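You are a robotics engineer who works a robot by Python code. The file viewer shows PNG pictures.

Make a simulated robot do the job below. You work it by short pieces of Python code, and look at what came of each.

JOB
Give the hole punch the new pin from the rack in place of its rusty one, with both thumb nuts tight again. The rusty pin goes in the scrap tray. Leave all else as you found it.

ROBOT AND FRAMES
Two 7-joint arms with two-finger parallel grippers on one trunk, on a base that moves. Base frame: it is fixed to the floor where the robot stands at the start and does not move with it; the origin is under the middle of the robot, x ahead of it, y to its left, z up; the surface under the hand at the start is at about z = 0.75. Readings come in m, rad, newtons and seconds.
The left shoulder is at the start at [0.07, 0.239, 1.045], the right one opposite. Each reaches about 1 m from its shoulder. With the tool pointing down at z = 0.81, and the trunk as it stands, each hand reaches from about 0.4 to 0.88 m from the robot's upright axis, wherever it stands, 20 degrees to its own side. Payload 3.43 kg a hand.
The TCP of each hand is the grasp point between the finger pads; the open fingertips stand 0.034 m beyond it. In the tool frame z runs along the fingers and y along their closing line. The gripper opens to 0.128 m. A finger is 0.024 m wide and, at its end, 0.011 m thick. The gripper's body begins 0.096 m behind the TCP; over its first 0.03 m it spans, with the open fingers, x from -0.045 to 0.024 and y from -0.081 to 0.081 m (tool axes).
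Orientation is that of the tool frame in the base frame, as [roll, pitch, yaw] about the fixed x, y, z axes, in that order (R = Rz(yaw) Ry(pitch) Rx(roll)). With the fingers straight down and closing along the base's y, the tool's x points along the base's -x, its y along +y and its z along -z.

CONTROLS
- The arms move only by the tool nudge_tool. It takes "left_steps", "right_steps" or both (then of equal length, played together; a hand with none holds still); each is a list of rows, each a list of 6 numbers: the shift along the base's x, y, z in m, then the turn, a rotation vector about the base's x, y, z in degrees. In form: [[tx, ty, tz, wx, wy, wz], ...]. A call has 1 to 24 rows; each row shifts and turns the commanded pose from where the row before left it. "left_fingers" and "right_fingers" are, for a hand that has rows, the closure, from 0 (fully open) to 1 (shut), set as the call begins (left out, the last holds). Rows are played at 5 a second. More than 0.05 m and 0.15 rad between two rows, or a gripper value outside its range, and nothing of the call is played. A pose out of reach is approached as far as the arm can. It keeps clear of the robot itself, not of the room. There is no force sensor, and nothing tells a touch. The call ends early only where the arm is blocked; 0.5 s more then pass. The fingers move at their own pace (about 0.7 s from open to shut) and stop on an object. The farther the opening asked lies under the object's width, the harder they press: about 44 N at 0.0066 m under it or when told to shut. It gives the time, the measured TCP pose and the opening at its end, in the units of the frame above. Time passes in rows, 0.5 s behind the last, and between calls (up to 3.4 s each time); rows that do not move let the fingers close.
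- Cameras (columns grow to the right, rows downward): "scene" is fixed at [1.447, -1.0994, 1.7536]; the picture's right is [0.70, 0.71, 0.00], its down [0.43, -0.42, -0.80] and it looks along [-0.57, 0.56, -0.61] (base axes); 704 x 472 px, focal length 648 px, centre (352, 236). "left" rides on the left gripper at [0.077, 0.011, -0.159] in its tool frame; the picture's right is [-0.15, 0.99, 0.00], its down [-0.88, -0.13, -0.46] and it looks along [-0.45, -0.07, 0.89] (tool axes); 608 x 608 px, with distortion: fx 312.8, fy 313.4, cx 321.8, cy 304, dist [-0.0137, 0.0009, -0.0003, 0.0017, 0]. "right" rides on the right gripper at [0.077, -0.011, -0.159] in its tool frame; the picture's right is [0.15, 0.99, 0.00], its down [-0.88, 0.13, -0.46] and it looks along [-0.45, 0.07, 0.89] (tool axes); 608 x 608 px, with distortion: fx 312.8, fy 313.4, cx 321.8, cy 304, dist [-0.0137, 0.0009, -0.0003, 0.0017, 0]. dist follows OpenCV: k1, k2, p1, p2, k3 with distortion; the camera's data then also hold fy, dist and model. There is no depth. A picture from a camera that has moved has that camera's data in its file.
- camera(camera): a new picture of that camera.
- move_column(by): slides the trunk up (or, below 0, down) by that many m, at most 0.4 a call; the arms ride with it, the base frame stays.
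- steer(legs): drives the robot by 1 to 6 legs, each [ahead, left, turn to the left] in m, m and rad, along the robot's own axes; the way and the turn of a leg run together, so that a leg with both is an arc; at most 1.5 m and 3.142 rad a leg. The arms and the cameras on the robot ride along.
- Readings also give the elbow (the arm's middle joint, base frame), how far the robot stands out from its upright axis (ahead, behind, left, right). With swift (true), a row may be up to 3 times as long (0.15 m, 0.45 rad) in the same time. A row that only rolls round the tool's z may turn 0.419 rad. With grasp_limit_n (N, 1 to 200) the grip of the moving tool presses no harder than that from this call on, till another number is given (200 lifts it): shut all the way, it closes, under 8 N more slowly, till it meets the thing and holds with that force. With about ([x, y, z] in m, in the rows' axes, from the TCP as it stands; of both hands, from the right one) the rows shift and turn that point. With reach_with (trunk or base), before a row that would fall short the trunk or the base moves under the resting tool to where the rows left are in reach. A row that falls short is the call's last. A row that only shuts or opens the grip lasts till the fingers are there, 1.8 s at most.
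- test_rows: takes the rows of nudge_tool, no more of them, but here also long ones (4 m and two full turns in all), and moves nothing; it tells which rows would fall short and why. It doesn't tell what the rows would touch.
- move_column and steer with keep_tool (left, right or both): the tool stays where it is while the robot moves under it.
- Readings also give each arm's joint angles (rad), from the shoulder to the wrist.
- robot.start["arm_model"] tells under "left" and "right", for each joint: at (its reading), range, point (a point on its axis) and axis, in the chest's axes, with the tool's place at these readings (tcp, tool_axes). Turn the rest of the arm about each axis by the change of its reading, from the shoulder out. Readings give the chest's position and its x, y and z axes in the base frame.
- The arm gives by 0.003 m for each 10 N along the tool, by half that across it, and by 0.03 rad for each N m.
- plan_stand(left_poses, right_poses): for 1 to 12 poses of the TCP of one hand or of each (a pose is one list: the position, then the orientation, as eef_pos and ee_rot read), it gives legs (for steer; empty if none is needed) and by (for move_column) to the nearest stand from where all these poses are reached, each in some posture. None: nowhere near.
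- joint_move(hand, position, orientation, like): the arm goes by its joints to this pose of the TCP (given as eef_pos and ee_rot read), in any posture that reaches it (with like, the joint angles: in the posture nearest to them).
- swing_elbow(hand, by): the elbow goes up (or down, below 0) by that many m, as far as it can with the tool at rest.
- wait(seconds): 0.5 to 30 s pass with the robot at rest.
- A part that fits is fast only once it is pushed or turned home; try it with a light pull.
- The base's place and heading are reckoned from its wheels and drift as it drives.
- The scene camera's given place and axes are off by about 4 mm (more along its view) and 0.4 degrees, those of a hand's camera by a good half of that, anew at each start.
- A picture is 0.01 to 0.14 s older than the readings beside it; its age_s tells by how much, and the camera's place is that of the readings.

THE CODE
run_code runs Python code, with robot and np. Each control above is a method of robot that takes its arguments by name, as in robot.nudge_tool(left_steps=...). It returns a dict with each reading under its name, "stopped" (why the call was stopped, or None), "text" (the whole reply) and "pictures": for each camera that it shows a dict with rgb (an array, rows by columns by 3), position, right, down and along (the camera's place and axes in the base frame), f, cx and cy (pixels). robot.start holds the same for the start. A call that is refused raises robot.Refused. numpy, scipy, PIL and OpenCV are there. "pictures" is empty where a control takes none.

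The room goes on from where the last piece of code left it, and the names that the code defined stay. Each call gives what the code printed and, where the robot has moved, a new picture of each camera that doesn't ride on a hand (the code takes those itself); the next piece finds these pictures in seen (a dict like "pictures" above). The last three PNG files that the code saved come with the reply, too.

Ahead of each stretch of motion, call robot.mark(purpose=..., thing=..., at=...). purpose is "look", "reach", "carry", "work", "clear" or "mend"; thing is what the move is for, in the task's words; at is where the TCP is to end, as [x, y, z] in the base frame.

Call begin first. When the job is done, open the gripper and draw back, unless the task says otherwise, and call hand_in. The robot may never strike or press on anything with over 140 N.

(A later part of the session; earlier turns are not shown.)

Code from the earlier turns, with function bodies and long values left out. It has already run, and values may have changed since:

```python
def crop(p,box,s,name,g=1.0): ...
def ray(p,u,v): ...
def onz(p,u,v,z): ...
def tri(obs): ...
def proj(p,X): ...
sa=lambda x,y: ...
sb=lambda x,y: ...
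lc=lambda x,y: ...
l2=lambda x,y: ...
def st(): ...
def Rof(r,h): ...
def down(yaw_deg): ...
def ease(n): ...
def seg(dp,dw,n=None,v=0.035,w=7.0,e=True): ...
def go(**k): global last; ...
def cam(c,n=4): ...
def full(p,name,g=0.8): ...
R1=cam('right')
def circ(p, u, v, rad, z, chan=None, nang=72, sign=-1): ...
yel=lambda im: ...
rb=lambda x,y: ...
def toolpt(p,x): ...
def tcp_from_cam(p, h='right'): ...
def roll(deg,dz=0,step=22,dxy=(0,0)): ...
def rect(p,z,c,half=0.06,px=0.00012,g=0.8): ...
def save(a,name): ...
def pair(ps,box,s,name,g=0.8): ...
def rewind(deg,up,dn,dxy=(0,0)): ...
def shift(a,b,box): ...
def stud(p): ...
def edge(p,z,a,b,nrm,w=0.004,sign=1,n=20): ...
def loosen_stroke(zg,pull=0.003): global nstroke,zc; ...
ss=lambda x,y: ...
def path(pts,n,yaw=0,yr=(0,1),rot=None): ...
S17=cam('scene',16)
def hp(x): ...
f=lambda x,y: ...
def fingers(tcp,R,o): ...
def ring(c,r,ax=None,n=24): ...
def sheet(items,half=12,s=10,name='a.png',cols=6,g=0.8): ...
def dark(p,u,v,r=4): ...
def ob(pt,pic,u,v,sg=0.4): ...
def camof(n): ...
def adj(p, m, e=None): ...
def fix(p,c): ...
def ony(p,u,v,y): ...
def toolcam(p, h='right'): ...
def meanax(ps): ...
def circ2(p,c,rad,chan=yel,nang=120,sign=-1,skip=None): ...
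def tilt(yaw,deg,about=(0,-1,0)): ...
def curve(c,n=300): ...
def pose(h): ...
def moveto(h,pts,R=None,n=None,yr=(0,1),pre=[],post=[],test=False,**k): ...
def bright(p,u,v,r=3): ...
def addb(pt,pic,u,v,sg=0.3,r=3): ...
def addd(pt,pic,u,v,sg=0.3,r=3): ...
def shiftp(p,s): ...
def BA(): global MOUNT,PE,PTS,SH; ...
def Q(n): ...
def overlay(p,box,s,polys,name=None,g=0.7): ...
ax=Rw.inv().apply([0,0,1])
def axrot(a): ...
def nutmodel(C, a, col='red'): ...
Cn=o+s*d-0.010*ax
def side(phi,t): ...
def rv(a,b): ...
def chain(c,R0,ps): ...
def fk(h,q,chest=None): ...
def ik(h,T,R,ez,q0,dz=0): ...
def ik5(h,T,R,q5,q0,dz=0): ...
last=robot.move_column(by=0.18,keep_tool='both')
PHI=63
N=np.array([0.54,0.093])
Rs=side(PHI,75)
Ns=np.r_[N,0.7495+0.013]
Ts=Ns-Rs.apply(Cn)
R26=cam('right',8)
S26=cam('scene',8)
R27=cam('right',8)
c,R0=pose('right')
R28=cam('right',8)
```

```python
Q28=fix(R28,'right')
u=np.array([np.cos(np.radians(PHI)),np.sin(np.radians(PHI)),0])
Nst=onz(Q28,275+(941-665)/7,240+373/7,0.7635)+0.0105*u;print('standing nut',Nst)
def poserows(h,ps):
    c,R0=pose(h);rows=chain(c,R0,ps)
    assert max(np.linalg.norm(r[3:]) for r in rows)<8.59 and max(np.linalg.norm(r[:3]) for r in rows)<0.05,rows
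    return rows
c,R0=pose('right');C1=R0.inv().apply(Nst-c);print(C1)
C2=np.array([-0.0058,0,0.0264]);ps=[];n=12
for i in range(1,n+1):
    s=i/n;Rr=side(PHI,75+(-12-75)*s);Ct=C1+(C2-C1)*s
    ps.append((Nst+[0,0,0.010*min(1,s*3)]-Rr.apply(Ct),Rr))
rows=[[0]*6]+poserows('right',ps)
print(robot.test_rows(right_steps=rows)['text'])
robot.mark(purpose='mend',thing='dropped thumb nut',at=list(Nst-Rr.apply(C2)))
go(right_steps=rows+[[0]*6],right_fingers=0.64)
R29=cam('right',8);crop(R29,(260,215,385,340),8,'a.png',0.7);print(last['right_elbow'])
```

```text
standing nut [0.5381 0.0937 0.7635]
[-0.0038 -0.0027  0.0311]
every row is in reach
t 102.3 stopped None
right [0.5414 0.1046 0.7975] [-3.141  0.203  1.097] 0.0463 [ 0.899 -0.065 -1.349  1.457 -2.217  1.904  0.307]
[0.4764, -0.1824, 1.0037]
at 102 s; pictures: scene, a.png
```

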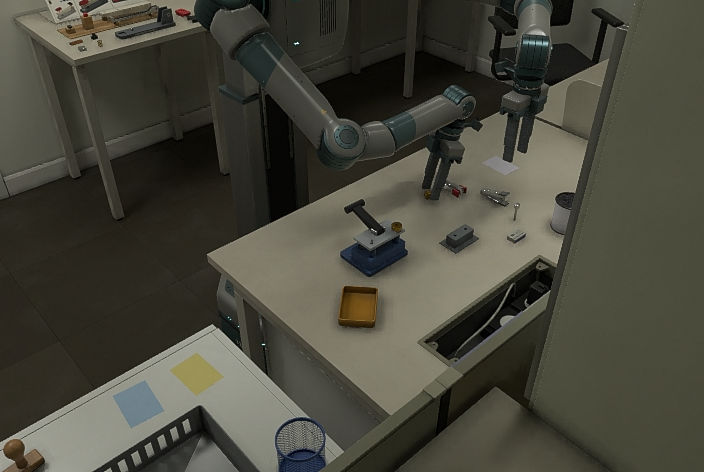

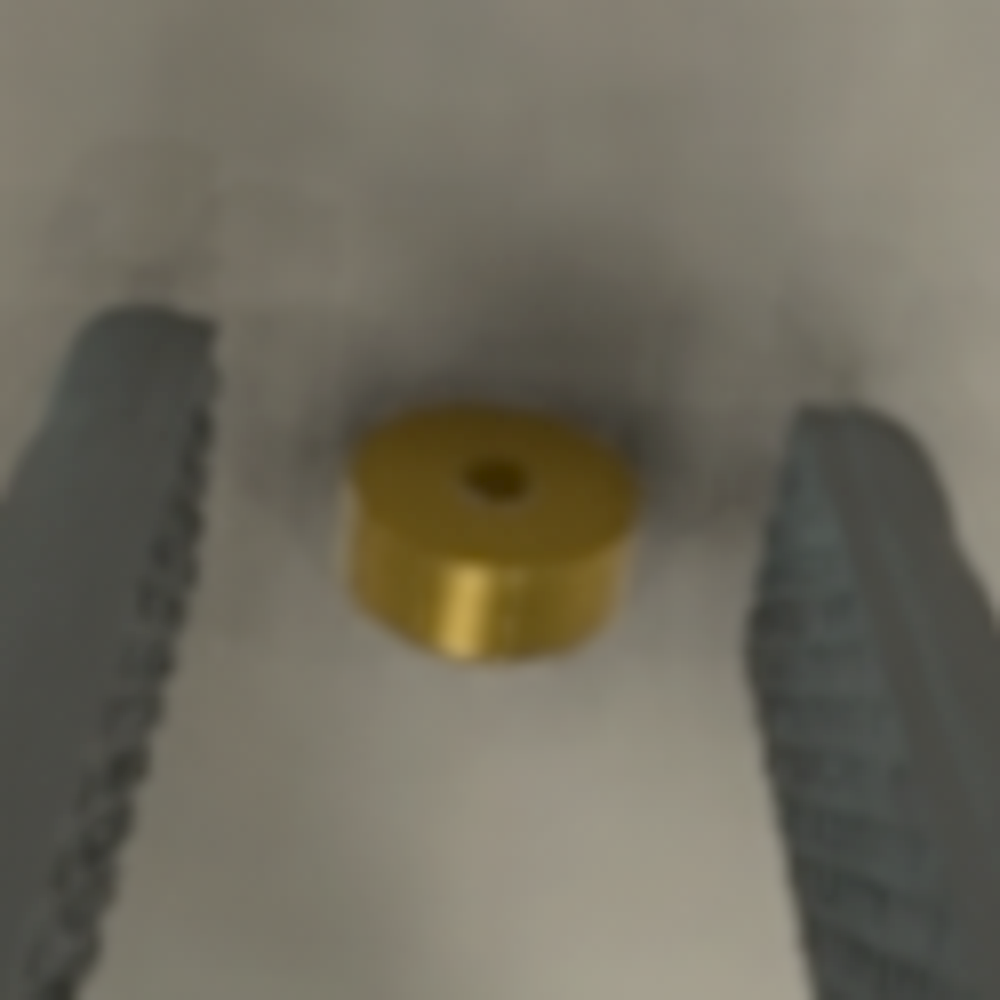

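```python
Q29=fix(R29,'right')
Nb=onz(Q29,260+497/8,215+480/8,0.7635)-0.005*u;print(Nb,Nst)
overlay(Q29,(260,215,385,340),8,nutmodel(Nb,-u),'b.png',0.7)
Rg=side(PHI,-12);Tg=Nb-Rg.apply(C2);print(Tg,'corner',Tg+Rg.apply([0.012,0,0.034]))
moveto('right',Tg,Rg,n=3,post=[[0]*6,[0]*6],right_fingers=0.70)
R30=cam('right',8);c,R0=pose('right');print(c,R0.inv().apply(Nb-c))
crop(R30,(260,215,385,340),8,'a.png',0.7)
```

```text
[0.5385 0.0956 0.7635] [0.5381 0.0937 0.7635]
[0.5436 0.1055 0.7881] corner [0.5457 0.1097 0.7524]
t 104.4 stopped None
right [0.5433 0.104  0.7891] [-3.138  0.216  1.101] 0.0385 [ 0.946 -0.059 -1.429  1.426 -2.147  1.836  0.33 ]
[0.5429 0.1042 0.7888] [-0.004   0.0001  0.0268]
at 104 s; pictures: scene, b.png, a.png
```

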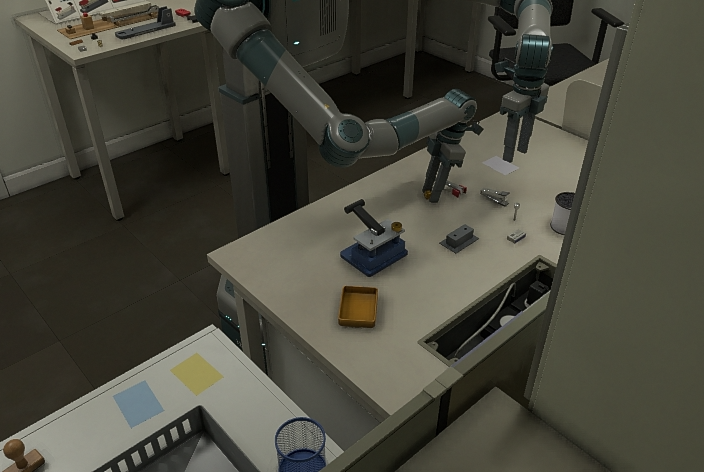

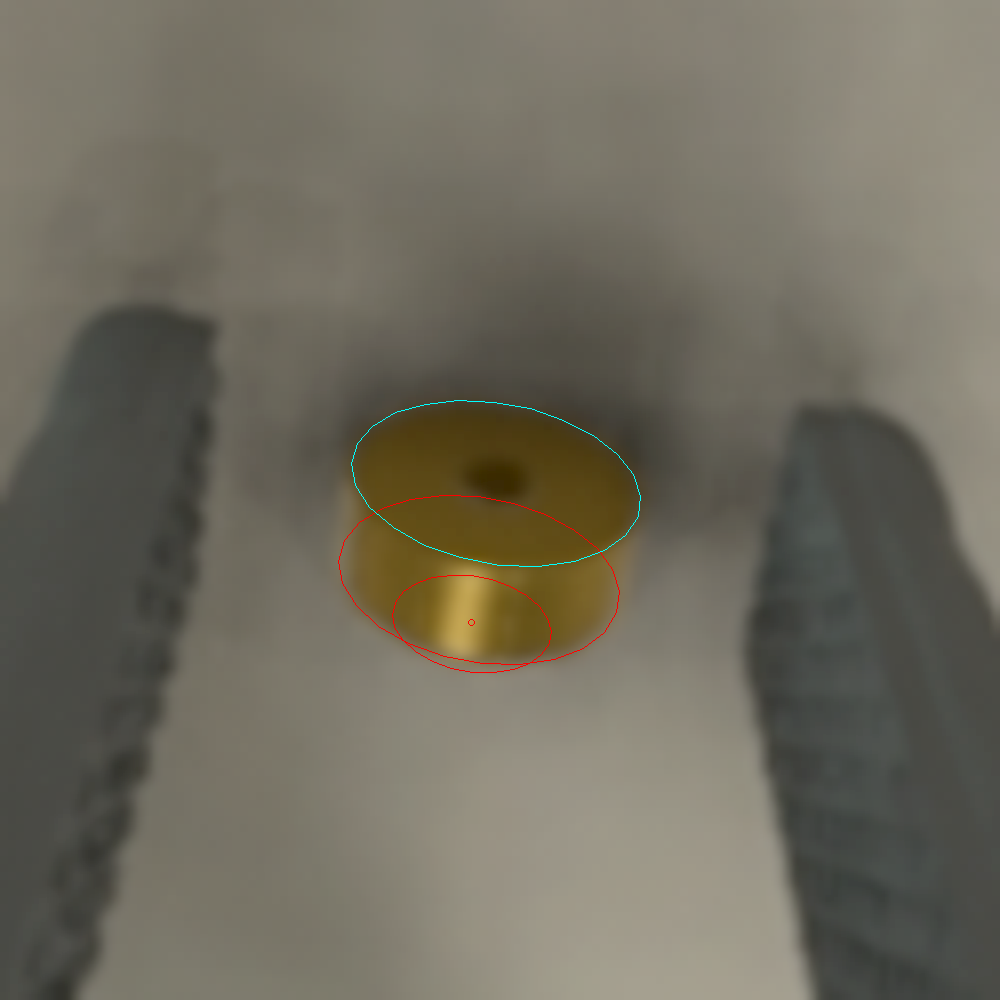

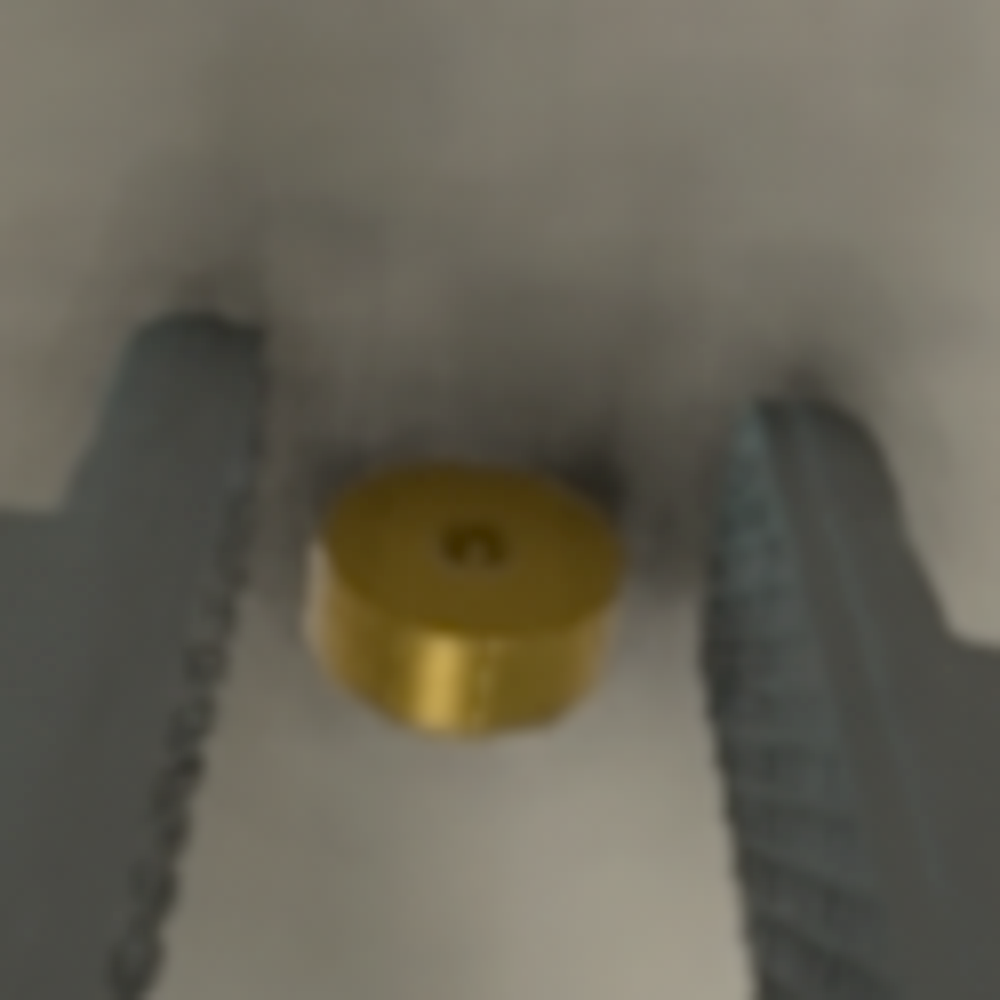

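```python
ax2=Rg.inv().apply(-u)
def seat(p,px,guess,a):
    o,d=ray(toolcam(p),*px);up=Rg.inv().apply([0,0,1]);s=((guess-o)@up)/(d@up);return o+s*d+0.005*a
print(seat(R30,(260+474/8,215+546/8),np.array([-0.004,0,0.0268]),ax2))
go(right_steps=[list(np.r_[0.0013*u+[0,0,-0.0003],0,0,0])])
go(right_steps=[[0]*6],right_fingers=1.0,grasp_limit_n=42)
R31=cam('right',8);c,R0=pose('right');print(R0.inv().apply(Nb-c))
crop(R31,(260,215,385,340),8,'a.png',0.7)
```

```text
[-0.0064 -0.0004  0.0273]
t 105.1 stopped None
right [0.5441 0.106  0.7883] [-3.14   0.216  1.101] 0.0385 [ 0.974 -0.059 -1.466  1.421 -2.11   1.806  0.349]
t 105.6 stopped None
right [0.5441 0.1059 0.7883] [-3.141  0.209  1.1  ] 0.0232 [ 0.974 -0.056 -1.468  1.429 -2.114  1.801  0.353]
[-0.006   0.0003  0.0263]
at 106 s; pictures: scene, a.png
```

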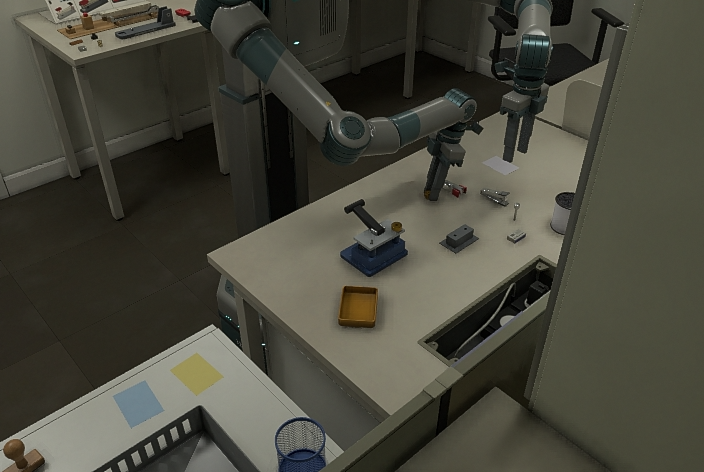

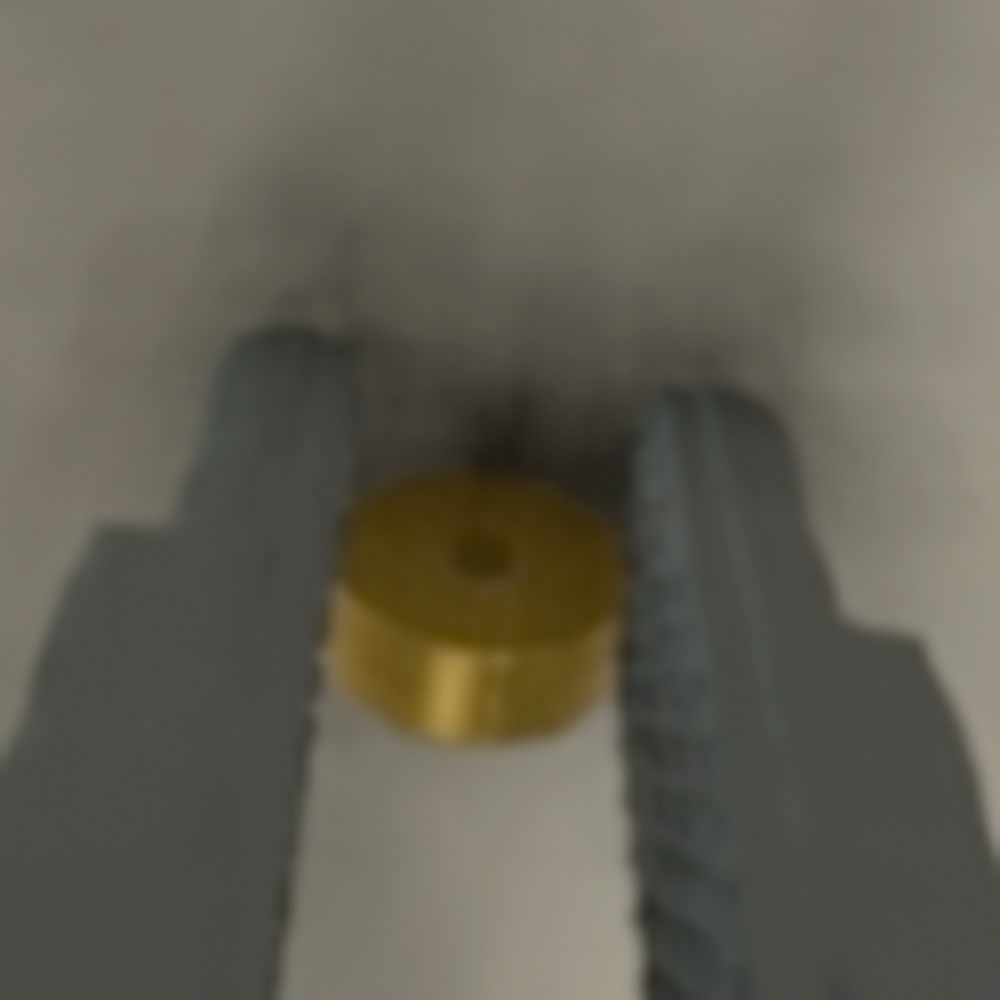

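```python
C3=seat(R31,(260+482/8,215+555/8),np.array([-0.006,0,0.0265]),ax2);print(C3)
Nf=np.array([Nb[0],Nb[1],0.751+0.011]);ps=[];n=13;c,R0=pose('right');N0=c+R0.apply(C3)
for i in range(1,n+1):
    s=i/n;Rr=side(PHI,-12+(70+12)*np.clip((i-1)/(n-1),0,1))
    ps.append((N0+(Nf+[0,0,0.005]-N0)*s+[0,0,0.007*min(1,i/2,(n-i)/3)]-Rr.apply(C3),Rr))
rows=poserows('right',ps);print(robot.test_rows(right_steps=rows)['text'])
go(right_steps=rows+[[0]*6])
R32=cam('right',8);pair([R31,R32],(275,240,370,345),7,'a.png',0.7);print(last['right_elbow'])
c,R0=pose('right')
for nm,q in [('nut',C3),('finger',(-0.012,0,0.034)),('body',(-0.045,0,-0.096))]: print(nm,c+R0.apply(q))
print(R0.apply(ax2))
```

```text
[-0.0068  0.0004  0.0267]
every row is in reach
t 109.8 stopped None
right [0.5296 0.0758 0.7831] [ 3.137 -1.222  1.109] 0.0232 [ 0.333  0.513 -1.169  1.89  -2.81   0.326  0.178]
[0.2743, -0.4235, 0.9042]
nut [0.54   0.096  0.7672]
finger [0.542  0.1007 0.7599]
body [ 0.482  -0.0185  0.7733]
[-0.061  -0.1248 -0.9903]
at 110 s; pictures: scene, a.png
```

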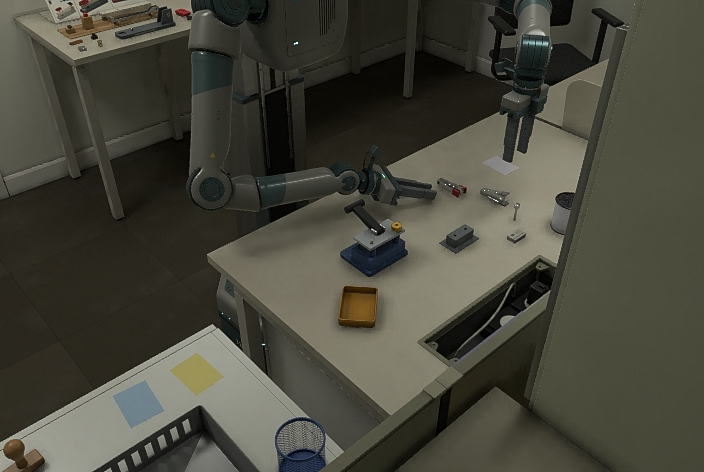

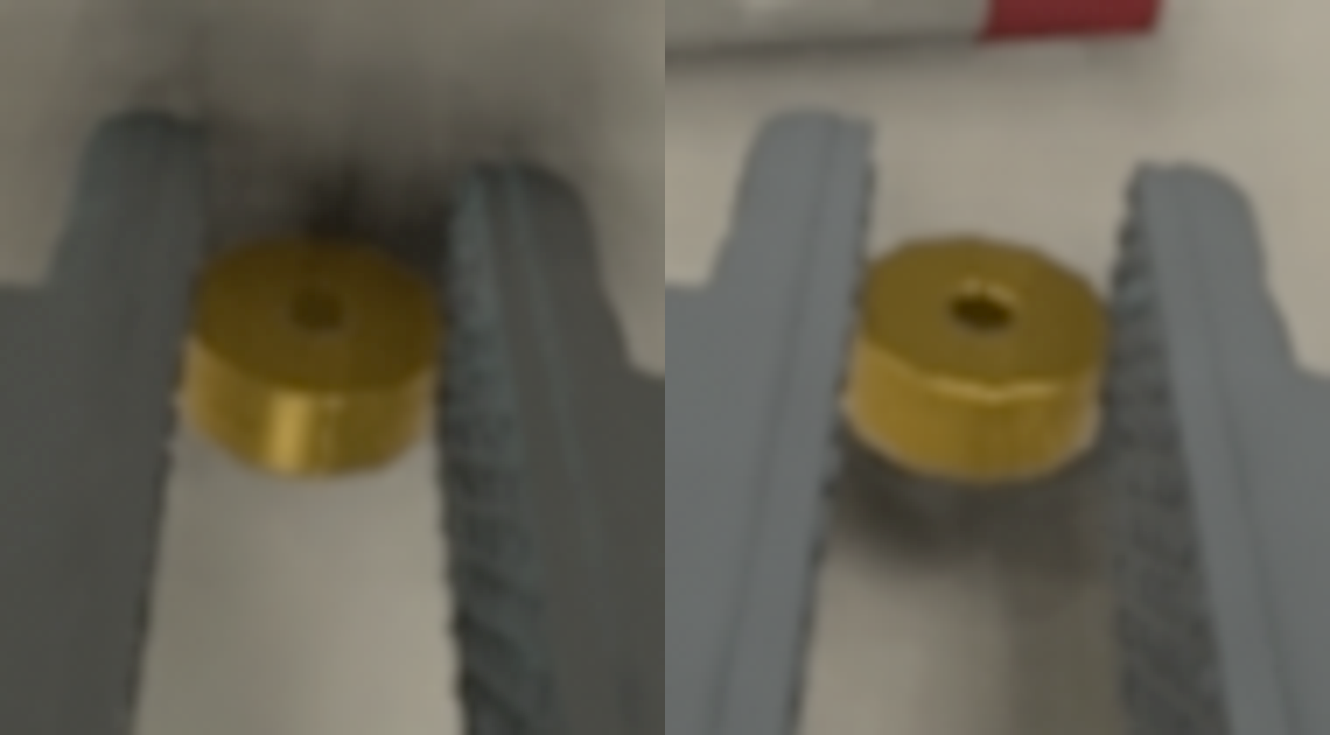

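```python
go(right_steps=seg([0,0,-0.0052],[0,0,0],3)+[[0]*6,[0]*6])
c,R0=pose('right');print(c+R0.apply(C3))
go(right_steps=[[0]*6,[0]*6],right_fingers=0.70)
R33=cam('right',8);pair([R32,R33],(275,240,370,345),7,'a.png',0.7)
```

```text
t 110.9 stopped None
right [0.5286 0.0774 0.7786] [ 3.137 -1.222  1.107] 0.0232 [ 0.305  0.499 -1.14   1.874 -2.752  0.325  0.093]
[0.5387 0.0977 0.7621]
t 112.0 stopped None
right [0.528  0.0774 0.7766] [ 3.135 -1.223  1.105] 0.0379 [ 0.307  0.501 -1.14   1.876 -2.751  0.325  0.094]
at 112 s; pictures: scene, a.png
```

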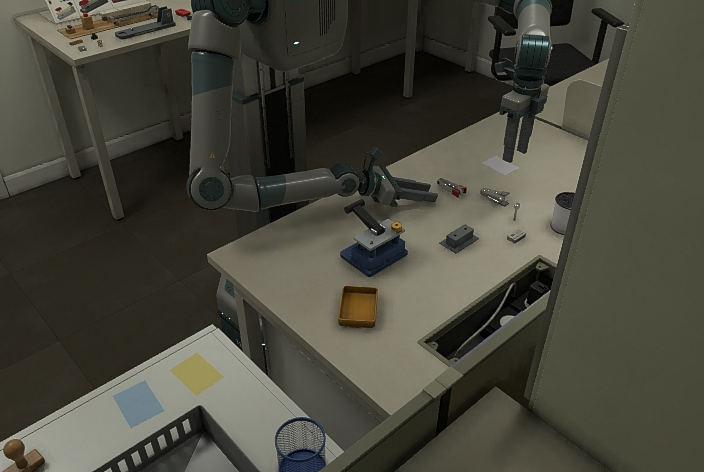

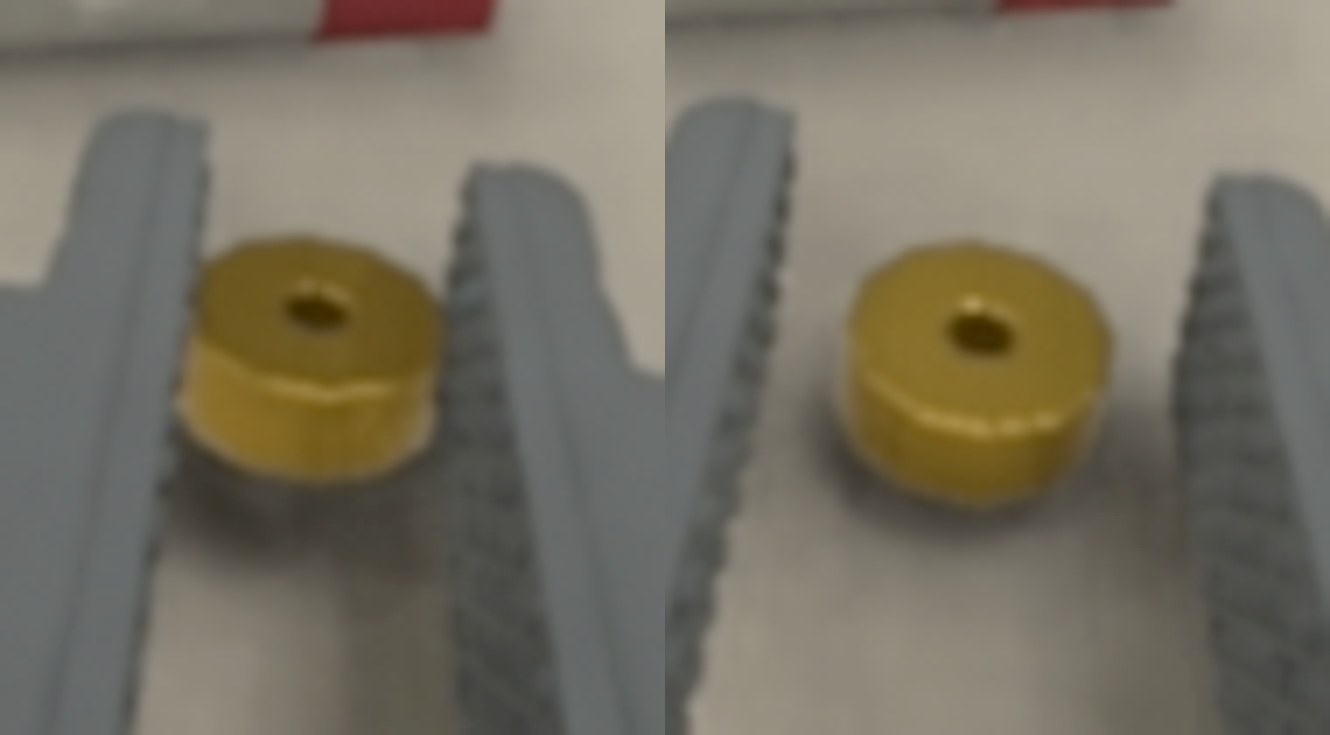

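```python
PK_R=onz(fix(R33,'right'),275+(980-665)/7,240+333/7,0.766);print(PK_R)
robot.mark(purpose='reach',thing='left thumb nut',at=[0.641,-0.154,0.90])
c,R0=pose('right')
pre=[[0,0,0.012,0,0,0]]
moveto('right',[[0.535,0.07,0.85],[0.57,0.02,0.91],[0.615,-0.08,0.935]],down(15),n=13,pre=pre,test=True)
moveto('right',[[0.535,0.07,0.85],[0.57,0.02,0.91],[0.615,-0.08,0.935]],down(15),n=13,pre=pre)
R34=cam('right',6);full(R34,'a.png');print(last['right_elbow'])
def q7at(h,T,R):
    q,e,pts=ik(h,np.array(T),R,last[h+'_elbow'][2],np.array(last[h+'_joint angles']));return q
print(q7at('right',[0.641,-0.154,0.87],down(15)))
```

```text
[0.5381 0.0956 0.766 ]
every row is in reach
t 115.4 stopped None
right [ 0.6147 -0.0807  0.9361] [-3.137  0.006  0.263] 0.0379 [ 0.962  0.367 -0.998  1.885 -2.054  2.005  0.981]
[0.4847, -0.3679, 1.0438]
[ 0.915   0.5255 -1.0581  1.7893 -2.0967  1.8047  0.791 ]
at 115 s; pictures: scene, a.png
```

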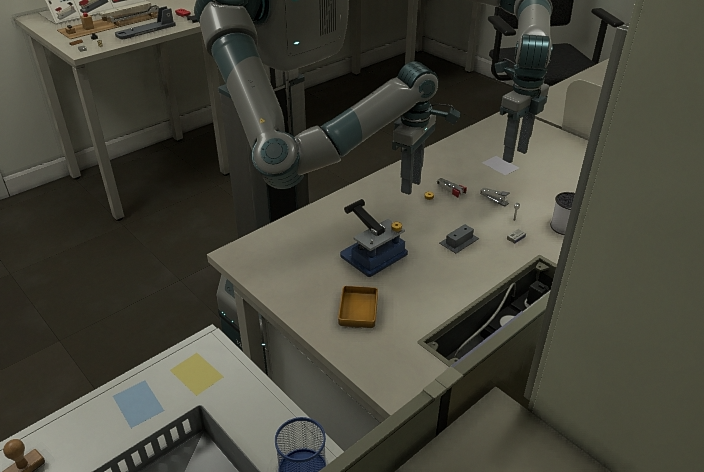

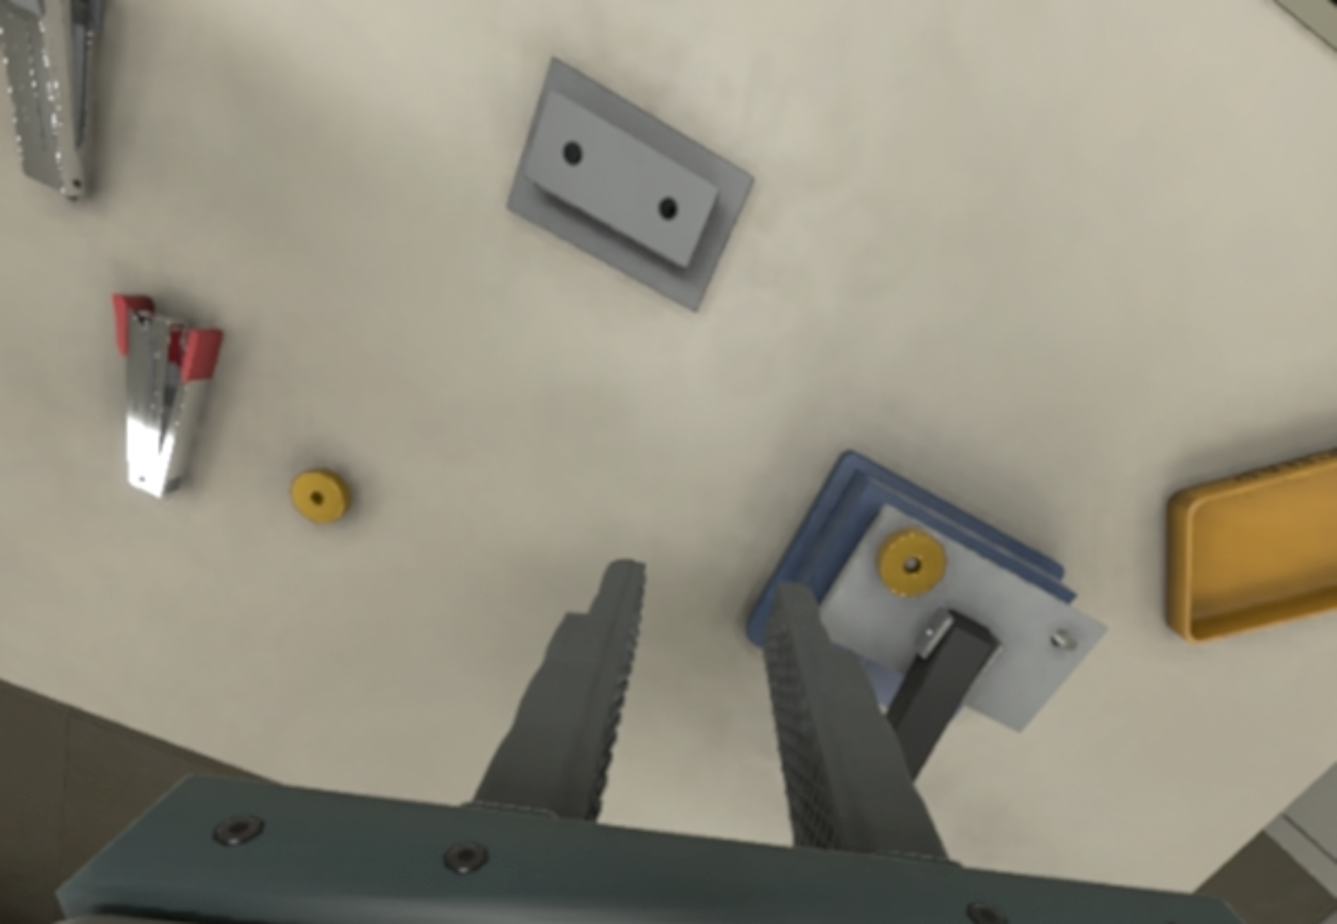

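```python
last=robot.swing_elbow(hand='right',by=0.13);print(last['right_elbow'],last['right_joint angles'],last['stopped'])
NL=PTS['nL'].copy()
q=q7at('right',[NL[0],NL[1],0.868],down(15));print(q,'yaw at q7=2.85:',15-np.degrees(2.85-q[6]))
qq=Q('R16');V=np.array([onz(qq,90+x/7,50+y/7,NL[2]) for x,y in [(170,460),(208,297),(323,200),(480,193),(635,280),(765,620),(720,757),(612,845),(462,850),(325,772),(218,630)]])
print(circ2(fix(R34,'right'),NL,0.0125))
print('right nut vertices at start',circ2(fix(R1,'right'),[0.639,-0.2343,0.843],0.0125),circ2(fix(R1,'right'),[0.6427,-0.154,0.843],0.0125))
```

```text
[0.5213, -0.4065, 1.1713] [1.323, 0.476, -1.491, 1.888, -1.791, 1.604, 1.136] None
[ 1.3259  0.6017 -1.6612  1.7933 -1.8217  1.3932  0.9614] yaw at q7=2.85: -93.21084406415422
(array([ 0.6411, -0.154 ,  0.8424]), np.float64(0.01256), np.float64(-9.4), np.float64(5e-05))
right nut vertices at start (array([ 0.6392, -0.2344,  0.843 ]), np.float64(0.01247), np.float64(-10.4), np.float64(0.0001)) (array([ 0.6427, -0.1544,  0.843 ]), np.float64(0.01243), np.float64(-11.7), np.float64(9e-05))
at 117 s; pictures: scene
```

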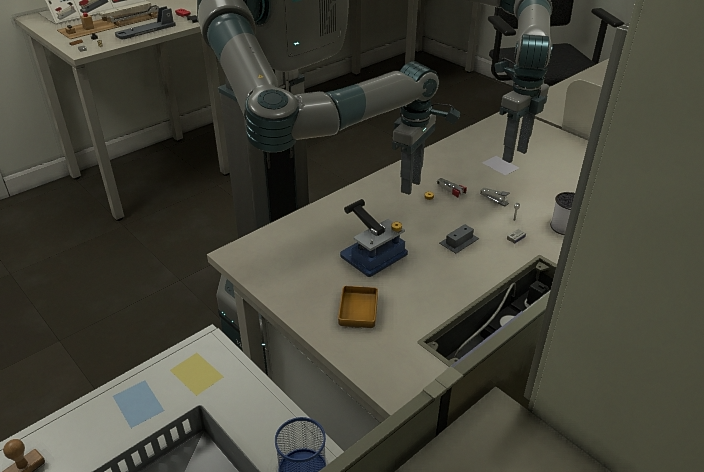

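```python
ZG=0.8648
moveto('right',[[0.636,-0.14,0.915],[NL[0],NL[1],0.888]],down(-92),n=14,right_fingers=0.72,post=[[0]*6])
R35=cam('right',6);n35=circ2(fix(R35,'right'),NL,0.0125);print(n35,pose('right')[0])
c=pose('right')[0];tgt=np.r_[(NL[:2]+n35[0][:2])/2,ZG]
go(right_steps=seg(tgt-c,[0,0,0],3)+[[0]*6])
R36=cam('right',6);print(circ2(toolcam(R36),[0,0,ZG-NL[2]],0.0125),pose('right')[0],last['right_elbow'])
crop(R36,(245,220,425,400),6,'a.png',0.8)
```

```text
t 120.2 stopped None
right [ 0.6415 -0.156   0.8868] [ 3.139  0.    -1.604] 0.0356 [ 1.147  0.599 -1.353  1.82  -1.92   1.627  2.779]
(array([ 0.641 , -0.1537,  0.8424]), np.float64(0.01248), np.float64(-12.2), np.float64(0.00011)) [ 0.6422 -0.1552  0.8873]
t 121.3 stopped None
right [ 0.6399 -0.1535  0.863 ] [ 3.139 -0.001 -1.602] 0.0356 [ 1.114  0.588 -1.368  1.801 -1.953  1.599  2.77 ]
(array([ 0.001 , -0.0002,  0.0224]), np.float64(0.01249), np.float64(10.3), np.float64(0.00013)) [ 0.6403 -0.1531  0.8632] [0.4773, -0.4514, 1.1062]
at 121 s; pictures: scene, a.png
```

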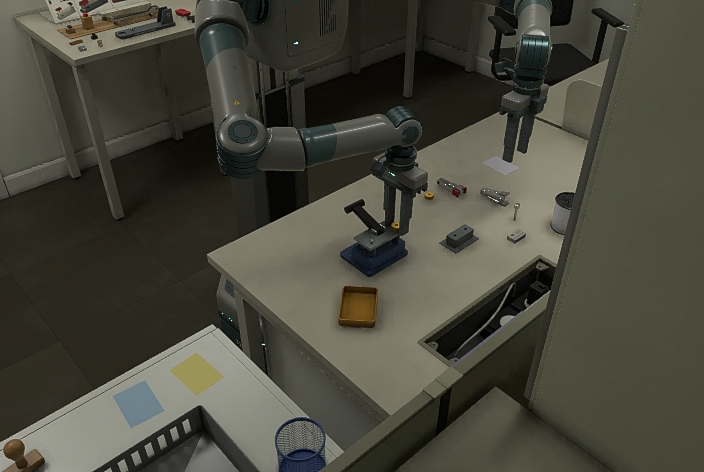

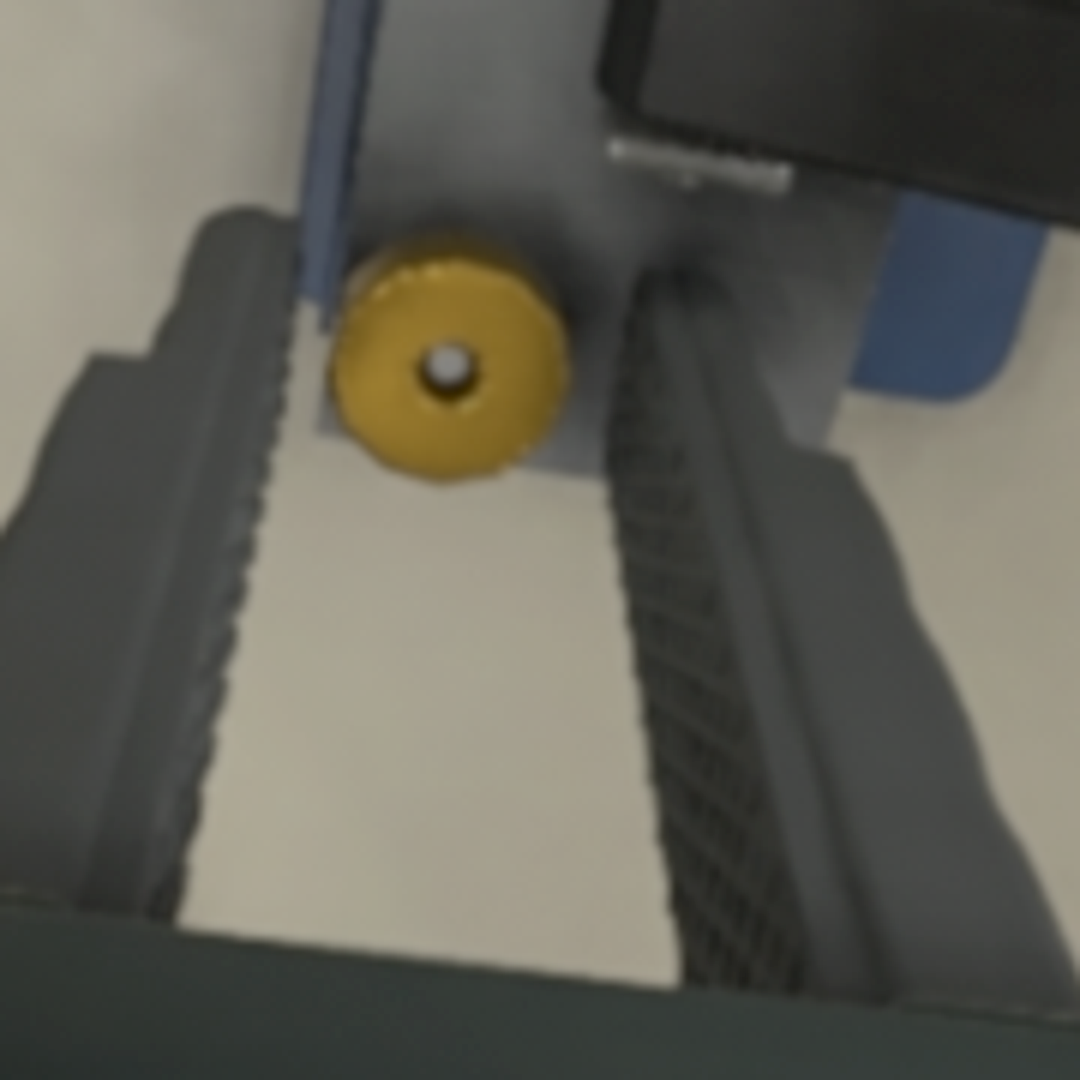

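```python
go(right_steps=[[0.0002,-0.0012,0.001,0,0,-6]])
robot.mark(purpose='work',thing='left thumb nut',at=[0.641,-0.154,0.864])
go(right_steps=[[0]*6],right_fingers=1.0,grasp_limit_n=42)
pa=cam('right')
rows=[[0,0,0,0,0,8],[0,0,0,0,0,15]]+roll(302,dz=0.0009,step=23.5)
print(robot.test_rows(right_steps=rows)['text'])
go(right_steps=rows)
pb=cam('right');S37=cam('scene');print(last['right_elbow'])
for p in (pa,pb): print(circ2(toolcam(p),[0,0,0.0215],0.0125))
pair([pa,pb],(270,235,370,335),7,'a.png');pair([S17,S37],(338,196,412,280),10,'b.png',0.6)
```

```text
t 122.0 stopped None
right [ 0.6411 -0.1543  0.8649] [ 3.14  -0.004 -1.71 ] 0.0356 [ 1.105  0.59  -1.351  1.801 -1.958  1.607  2.871]
t 122.5 stopped None
right [ 0.6413 -0.1544  0.865 ] [-3.141 -0.005 -1.713] 0.0242 [ 1.105  0.588 -1.353  1.805 -1.963  1.611  2.878]
every row is in reach
t 126.1 stopped None
right [ 0.6425 -0.1541  0.8654] [ 3.139 -0.001 -2.324] 0.0242 [ 1.47   0.583 -1.862  1.81  -1.747  1.255 -2.69 ]
[0.5094, -0.4522, 1.2152]
(array([0.0004, 0.0007, 0.0215]), np.float64(0.01237), np.float64(6.3), np.float64(9e-05))
(array([0.0001, 0.0005, 0.0215]), np.float64(0.01224), np.float64(3.5), np.float64(0.00014))
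at 126 s; pictures: scene, a.png, b.png
```

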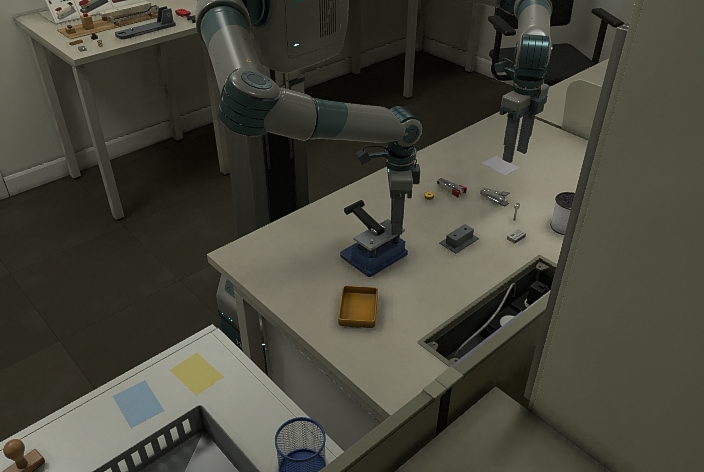

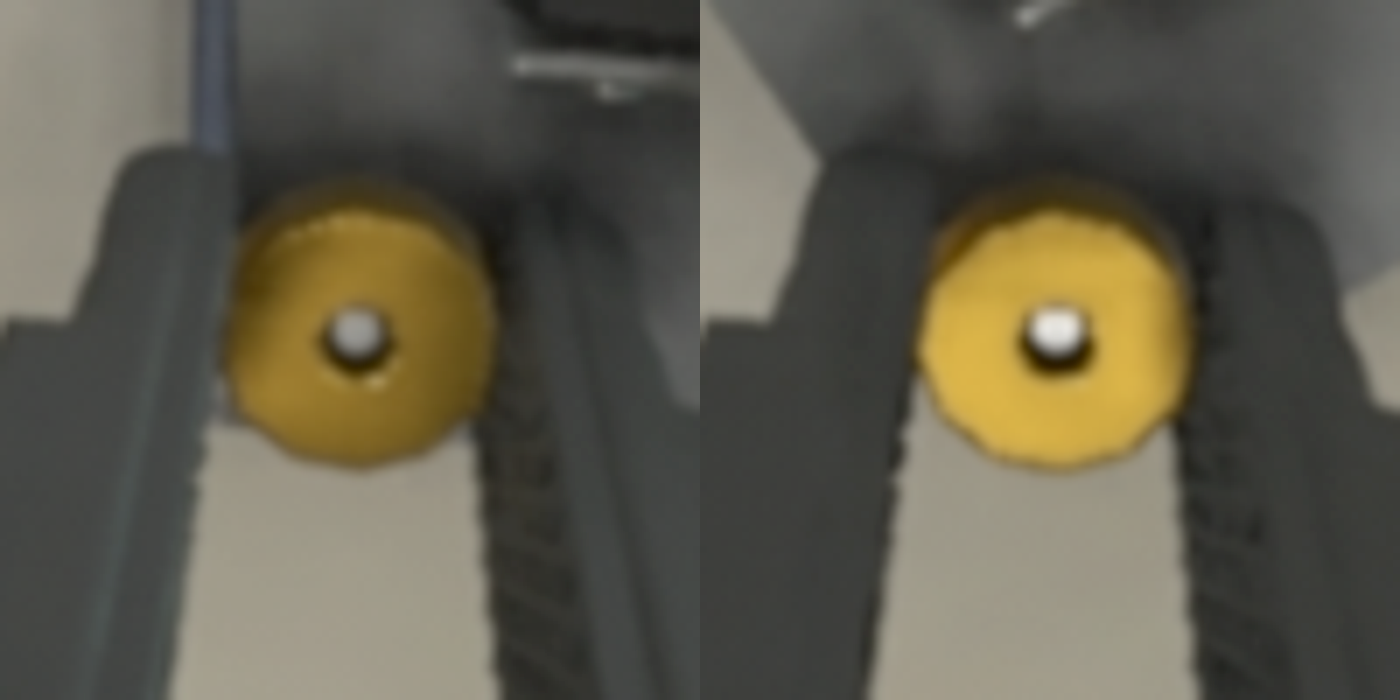

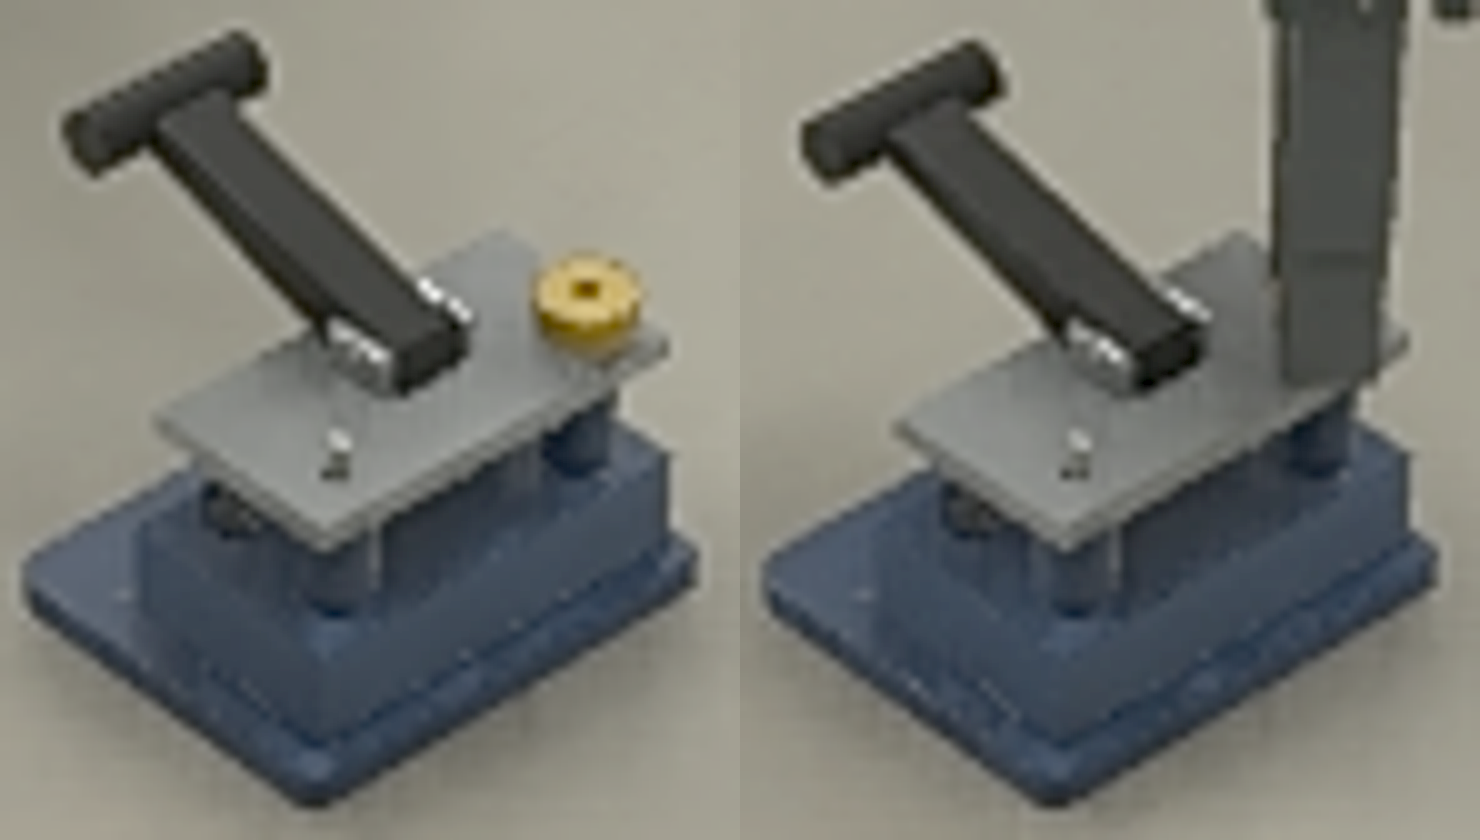

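```python
zc=0.8654;H={}
def stroke(back,deg,zg,dz,sgn=1,top=0.8825,post=[],dxy=(0,0)):
    global zc
    up=top-zc
    go(right_steps=rewind(-sgn*back,up,top-zg,dxy),right_fingers=0.755)
    go(right_steps=[[0]*6],right_fingers=1.0)
    pa=cam('right')
    go(right_steps=roll(sgn*deg,dz=dz,step=23.5)+post)
    zc=zg+dz+sum(q[2] for q in post)
    pb=cam('right')
    for p in (pa,pb): print('   ',circ2(toolcam(p),[0,0,0.0215],0.0125),round(p['position'][2]-0.159,4))
    return pa,pb
H[2]=stroke(325,315,0.8654,0.0009)
```

```text
t 130.6 stopped None
right [ 0.6419 -0.1549  0.8667] [-3.139  0.001 -1.71 ] 0.0312 [ 1.169  0.602 -1.435  1.808 -1.92   1.55   2.897]
t 131.1 stopped None
right [ 0.6417 -0.1548  0.8669] [-3.139  0.001 -1.71 ] 0.0232 [ 1.169  0.602 -1.435  1.81  -1.92   1.55   2.897]
t 134.5 stopped None
right [ 0.6414 -0.1546  0.867 ] [-3.139  0.    -2.494] 0.0232 [ 1.487  0.579 -1.881  1.812 -1.738  1.243 -2.515]
    (array([0.0013, 0.0006, 0.0215]), np.float64(0.01223), np.float64(11.7), np.float64(0.00017)) 0.8668
    (array([0.001 , 0.0004, 0.0215]), np.float64(0.01217), np.float64(10.6), np.float64(0.00011)) 0.868
at 135 s; pictures: scene
```

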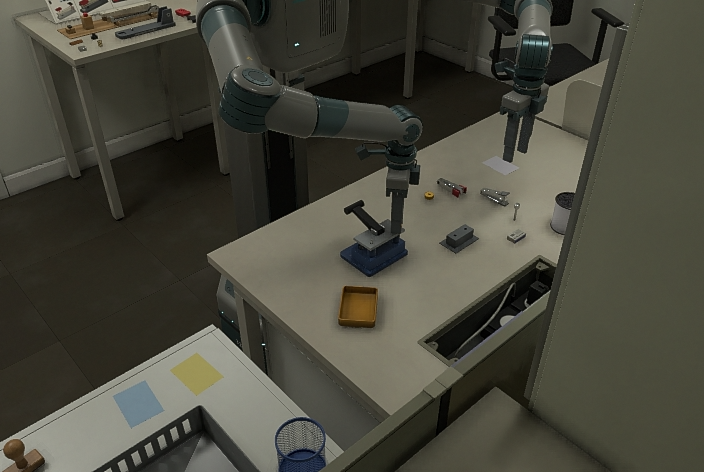

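```python
H[3]=stroke(315,315,0.8655,0.0009)
H[4]=stroke(315,315,0.8663,0.0009)
H[5]=stroke(315,328,0.8671,0.0012,post=[[0,0,0.003,0,0,0],[0]*6,[0]*6])
print('cmd',zc,pose('right')[0])
S38=cam('scene')
pair([H[4][1],H[5][0],H[5][1]],(280,240,365,325),5,'a.png');pair([S37,S38],(338,196,412,280),10,'b.png',0.6)
```

```text
t 138.9 stopped None
right [ 0.6415 -0.1557  0.867 ] [ 3.14   0.    -1.713] 0.0309 [ 1.208  0.607 -1.496  1.805 -1.895  1.51   2.908]
t 139.4 stopped None
right [ 0.6412 -0.1556  0.8669] [ 3.14   0.    -1.711] 0.023 [ 1.208  0.607 -1.496  1.805 -1.894  1.51   2.906]
t 142.8 stopped None
right [ 0.6393 -0.1555  0.8678] [-3.139 -0.009 -2.495] 0.023 [ 1.494  0.569 -1.911  1.799 -1.728  1.222 -2.517]
    (array([-0.0009,  0.0007,  0.0215]), np.float64(0.01225), np.float64(-11.0), np.float64(0.00019)) 0.8668
    (array([-0.0011,  0.0005,  0.0215]), np.float64(0.01221), np.float64(-9.2), np.float64(0.00014)) 0.8685
t 147.2 stopped None
right [ 0.6402 -0.155   0.869 ] [-3.14   0.002 -1.712] 0.0312 [ 1.26   0.607 -1.56   1.808 -1.864  1.466  2.927]
t 147.8 stopped None
right [ 0.6397 -0.1548  0.8687] [-3.14   0.002 -1.712] 0.023 [ 1.26   0.609 -1.56   1.81  -1.866  1.466  2.929]
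t 151.2 stopped None
right [ 0.6402 -0.1547  0.8695] [-3.14   0.001 -2.497] 0.023 [ 1.518  0.569 -1.936  1.81  -1.721  1.201 -2.506]
    (array([0.001 , 0.0005, 0.0215]), np.float64(0.0122), np.float64(9.7), np.float64(0.00014)) 0.8691
    (array([0.0007, 0.0004, 0.0215]), np.float64(0.01211), np.float64(9.4), np.float64(0.00012)) 0.8699
t 155.5 stopped None
right [ 0.6418 -0.155   0.8721] [ 3.141  0.    -1.708] 0.0312 [ 1.3    0.607 -1.616  1.808 -1.84   1.431  2.932]
t 156.1 stopped None
right [ 0.6415 -0.1549  0.8717] [ 3.139 -0.002 -1.708] 0.0232 [ 1.3    0.606 -1.616  1.805 -1.84   1.431  2.93 ]
t 159.6 stopped None
right [ 0.6409 -0.156   0.8758] [-3.14  -0.004 -2.273] 0.0232 [ 1.539  0.56  -1.965  1.805 -1.703  1.18  -2.733]
    (array([0.0008, 0.0004, 0.0215]), np.float64(0.01212), np.float64(-6.9), np.float64(9e-05)) 0.8719
    (array([0.0005, 0.0004, 0.0215]), np.float64(0.01207), np.float64(-8.8), np.float64(0.0001)) 0.876
cmd 0.8713 [ 0.6419 -0.1553  0.8757]
at 160 s; pictures: scene, a.png, b.png
```

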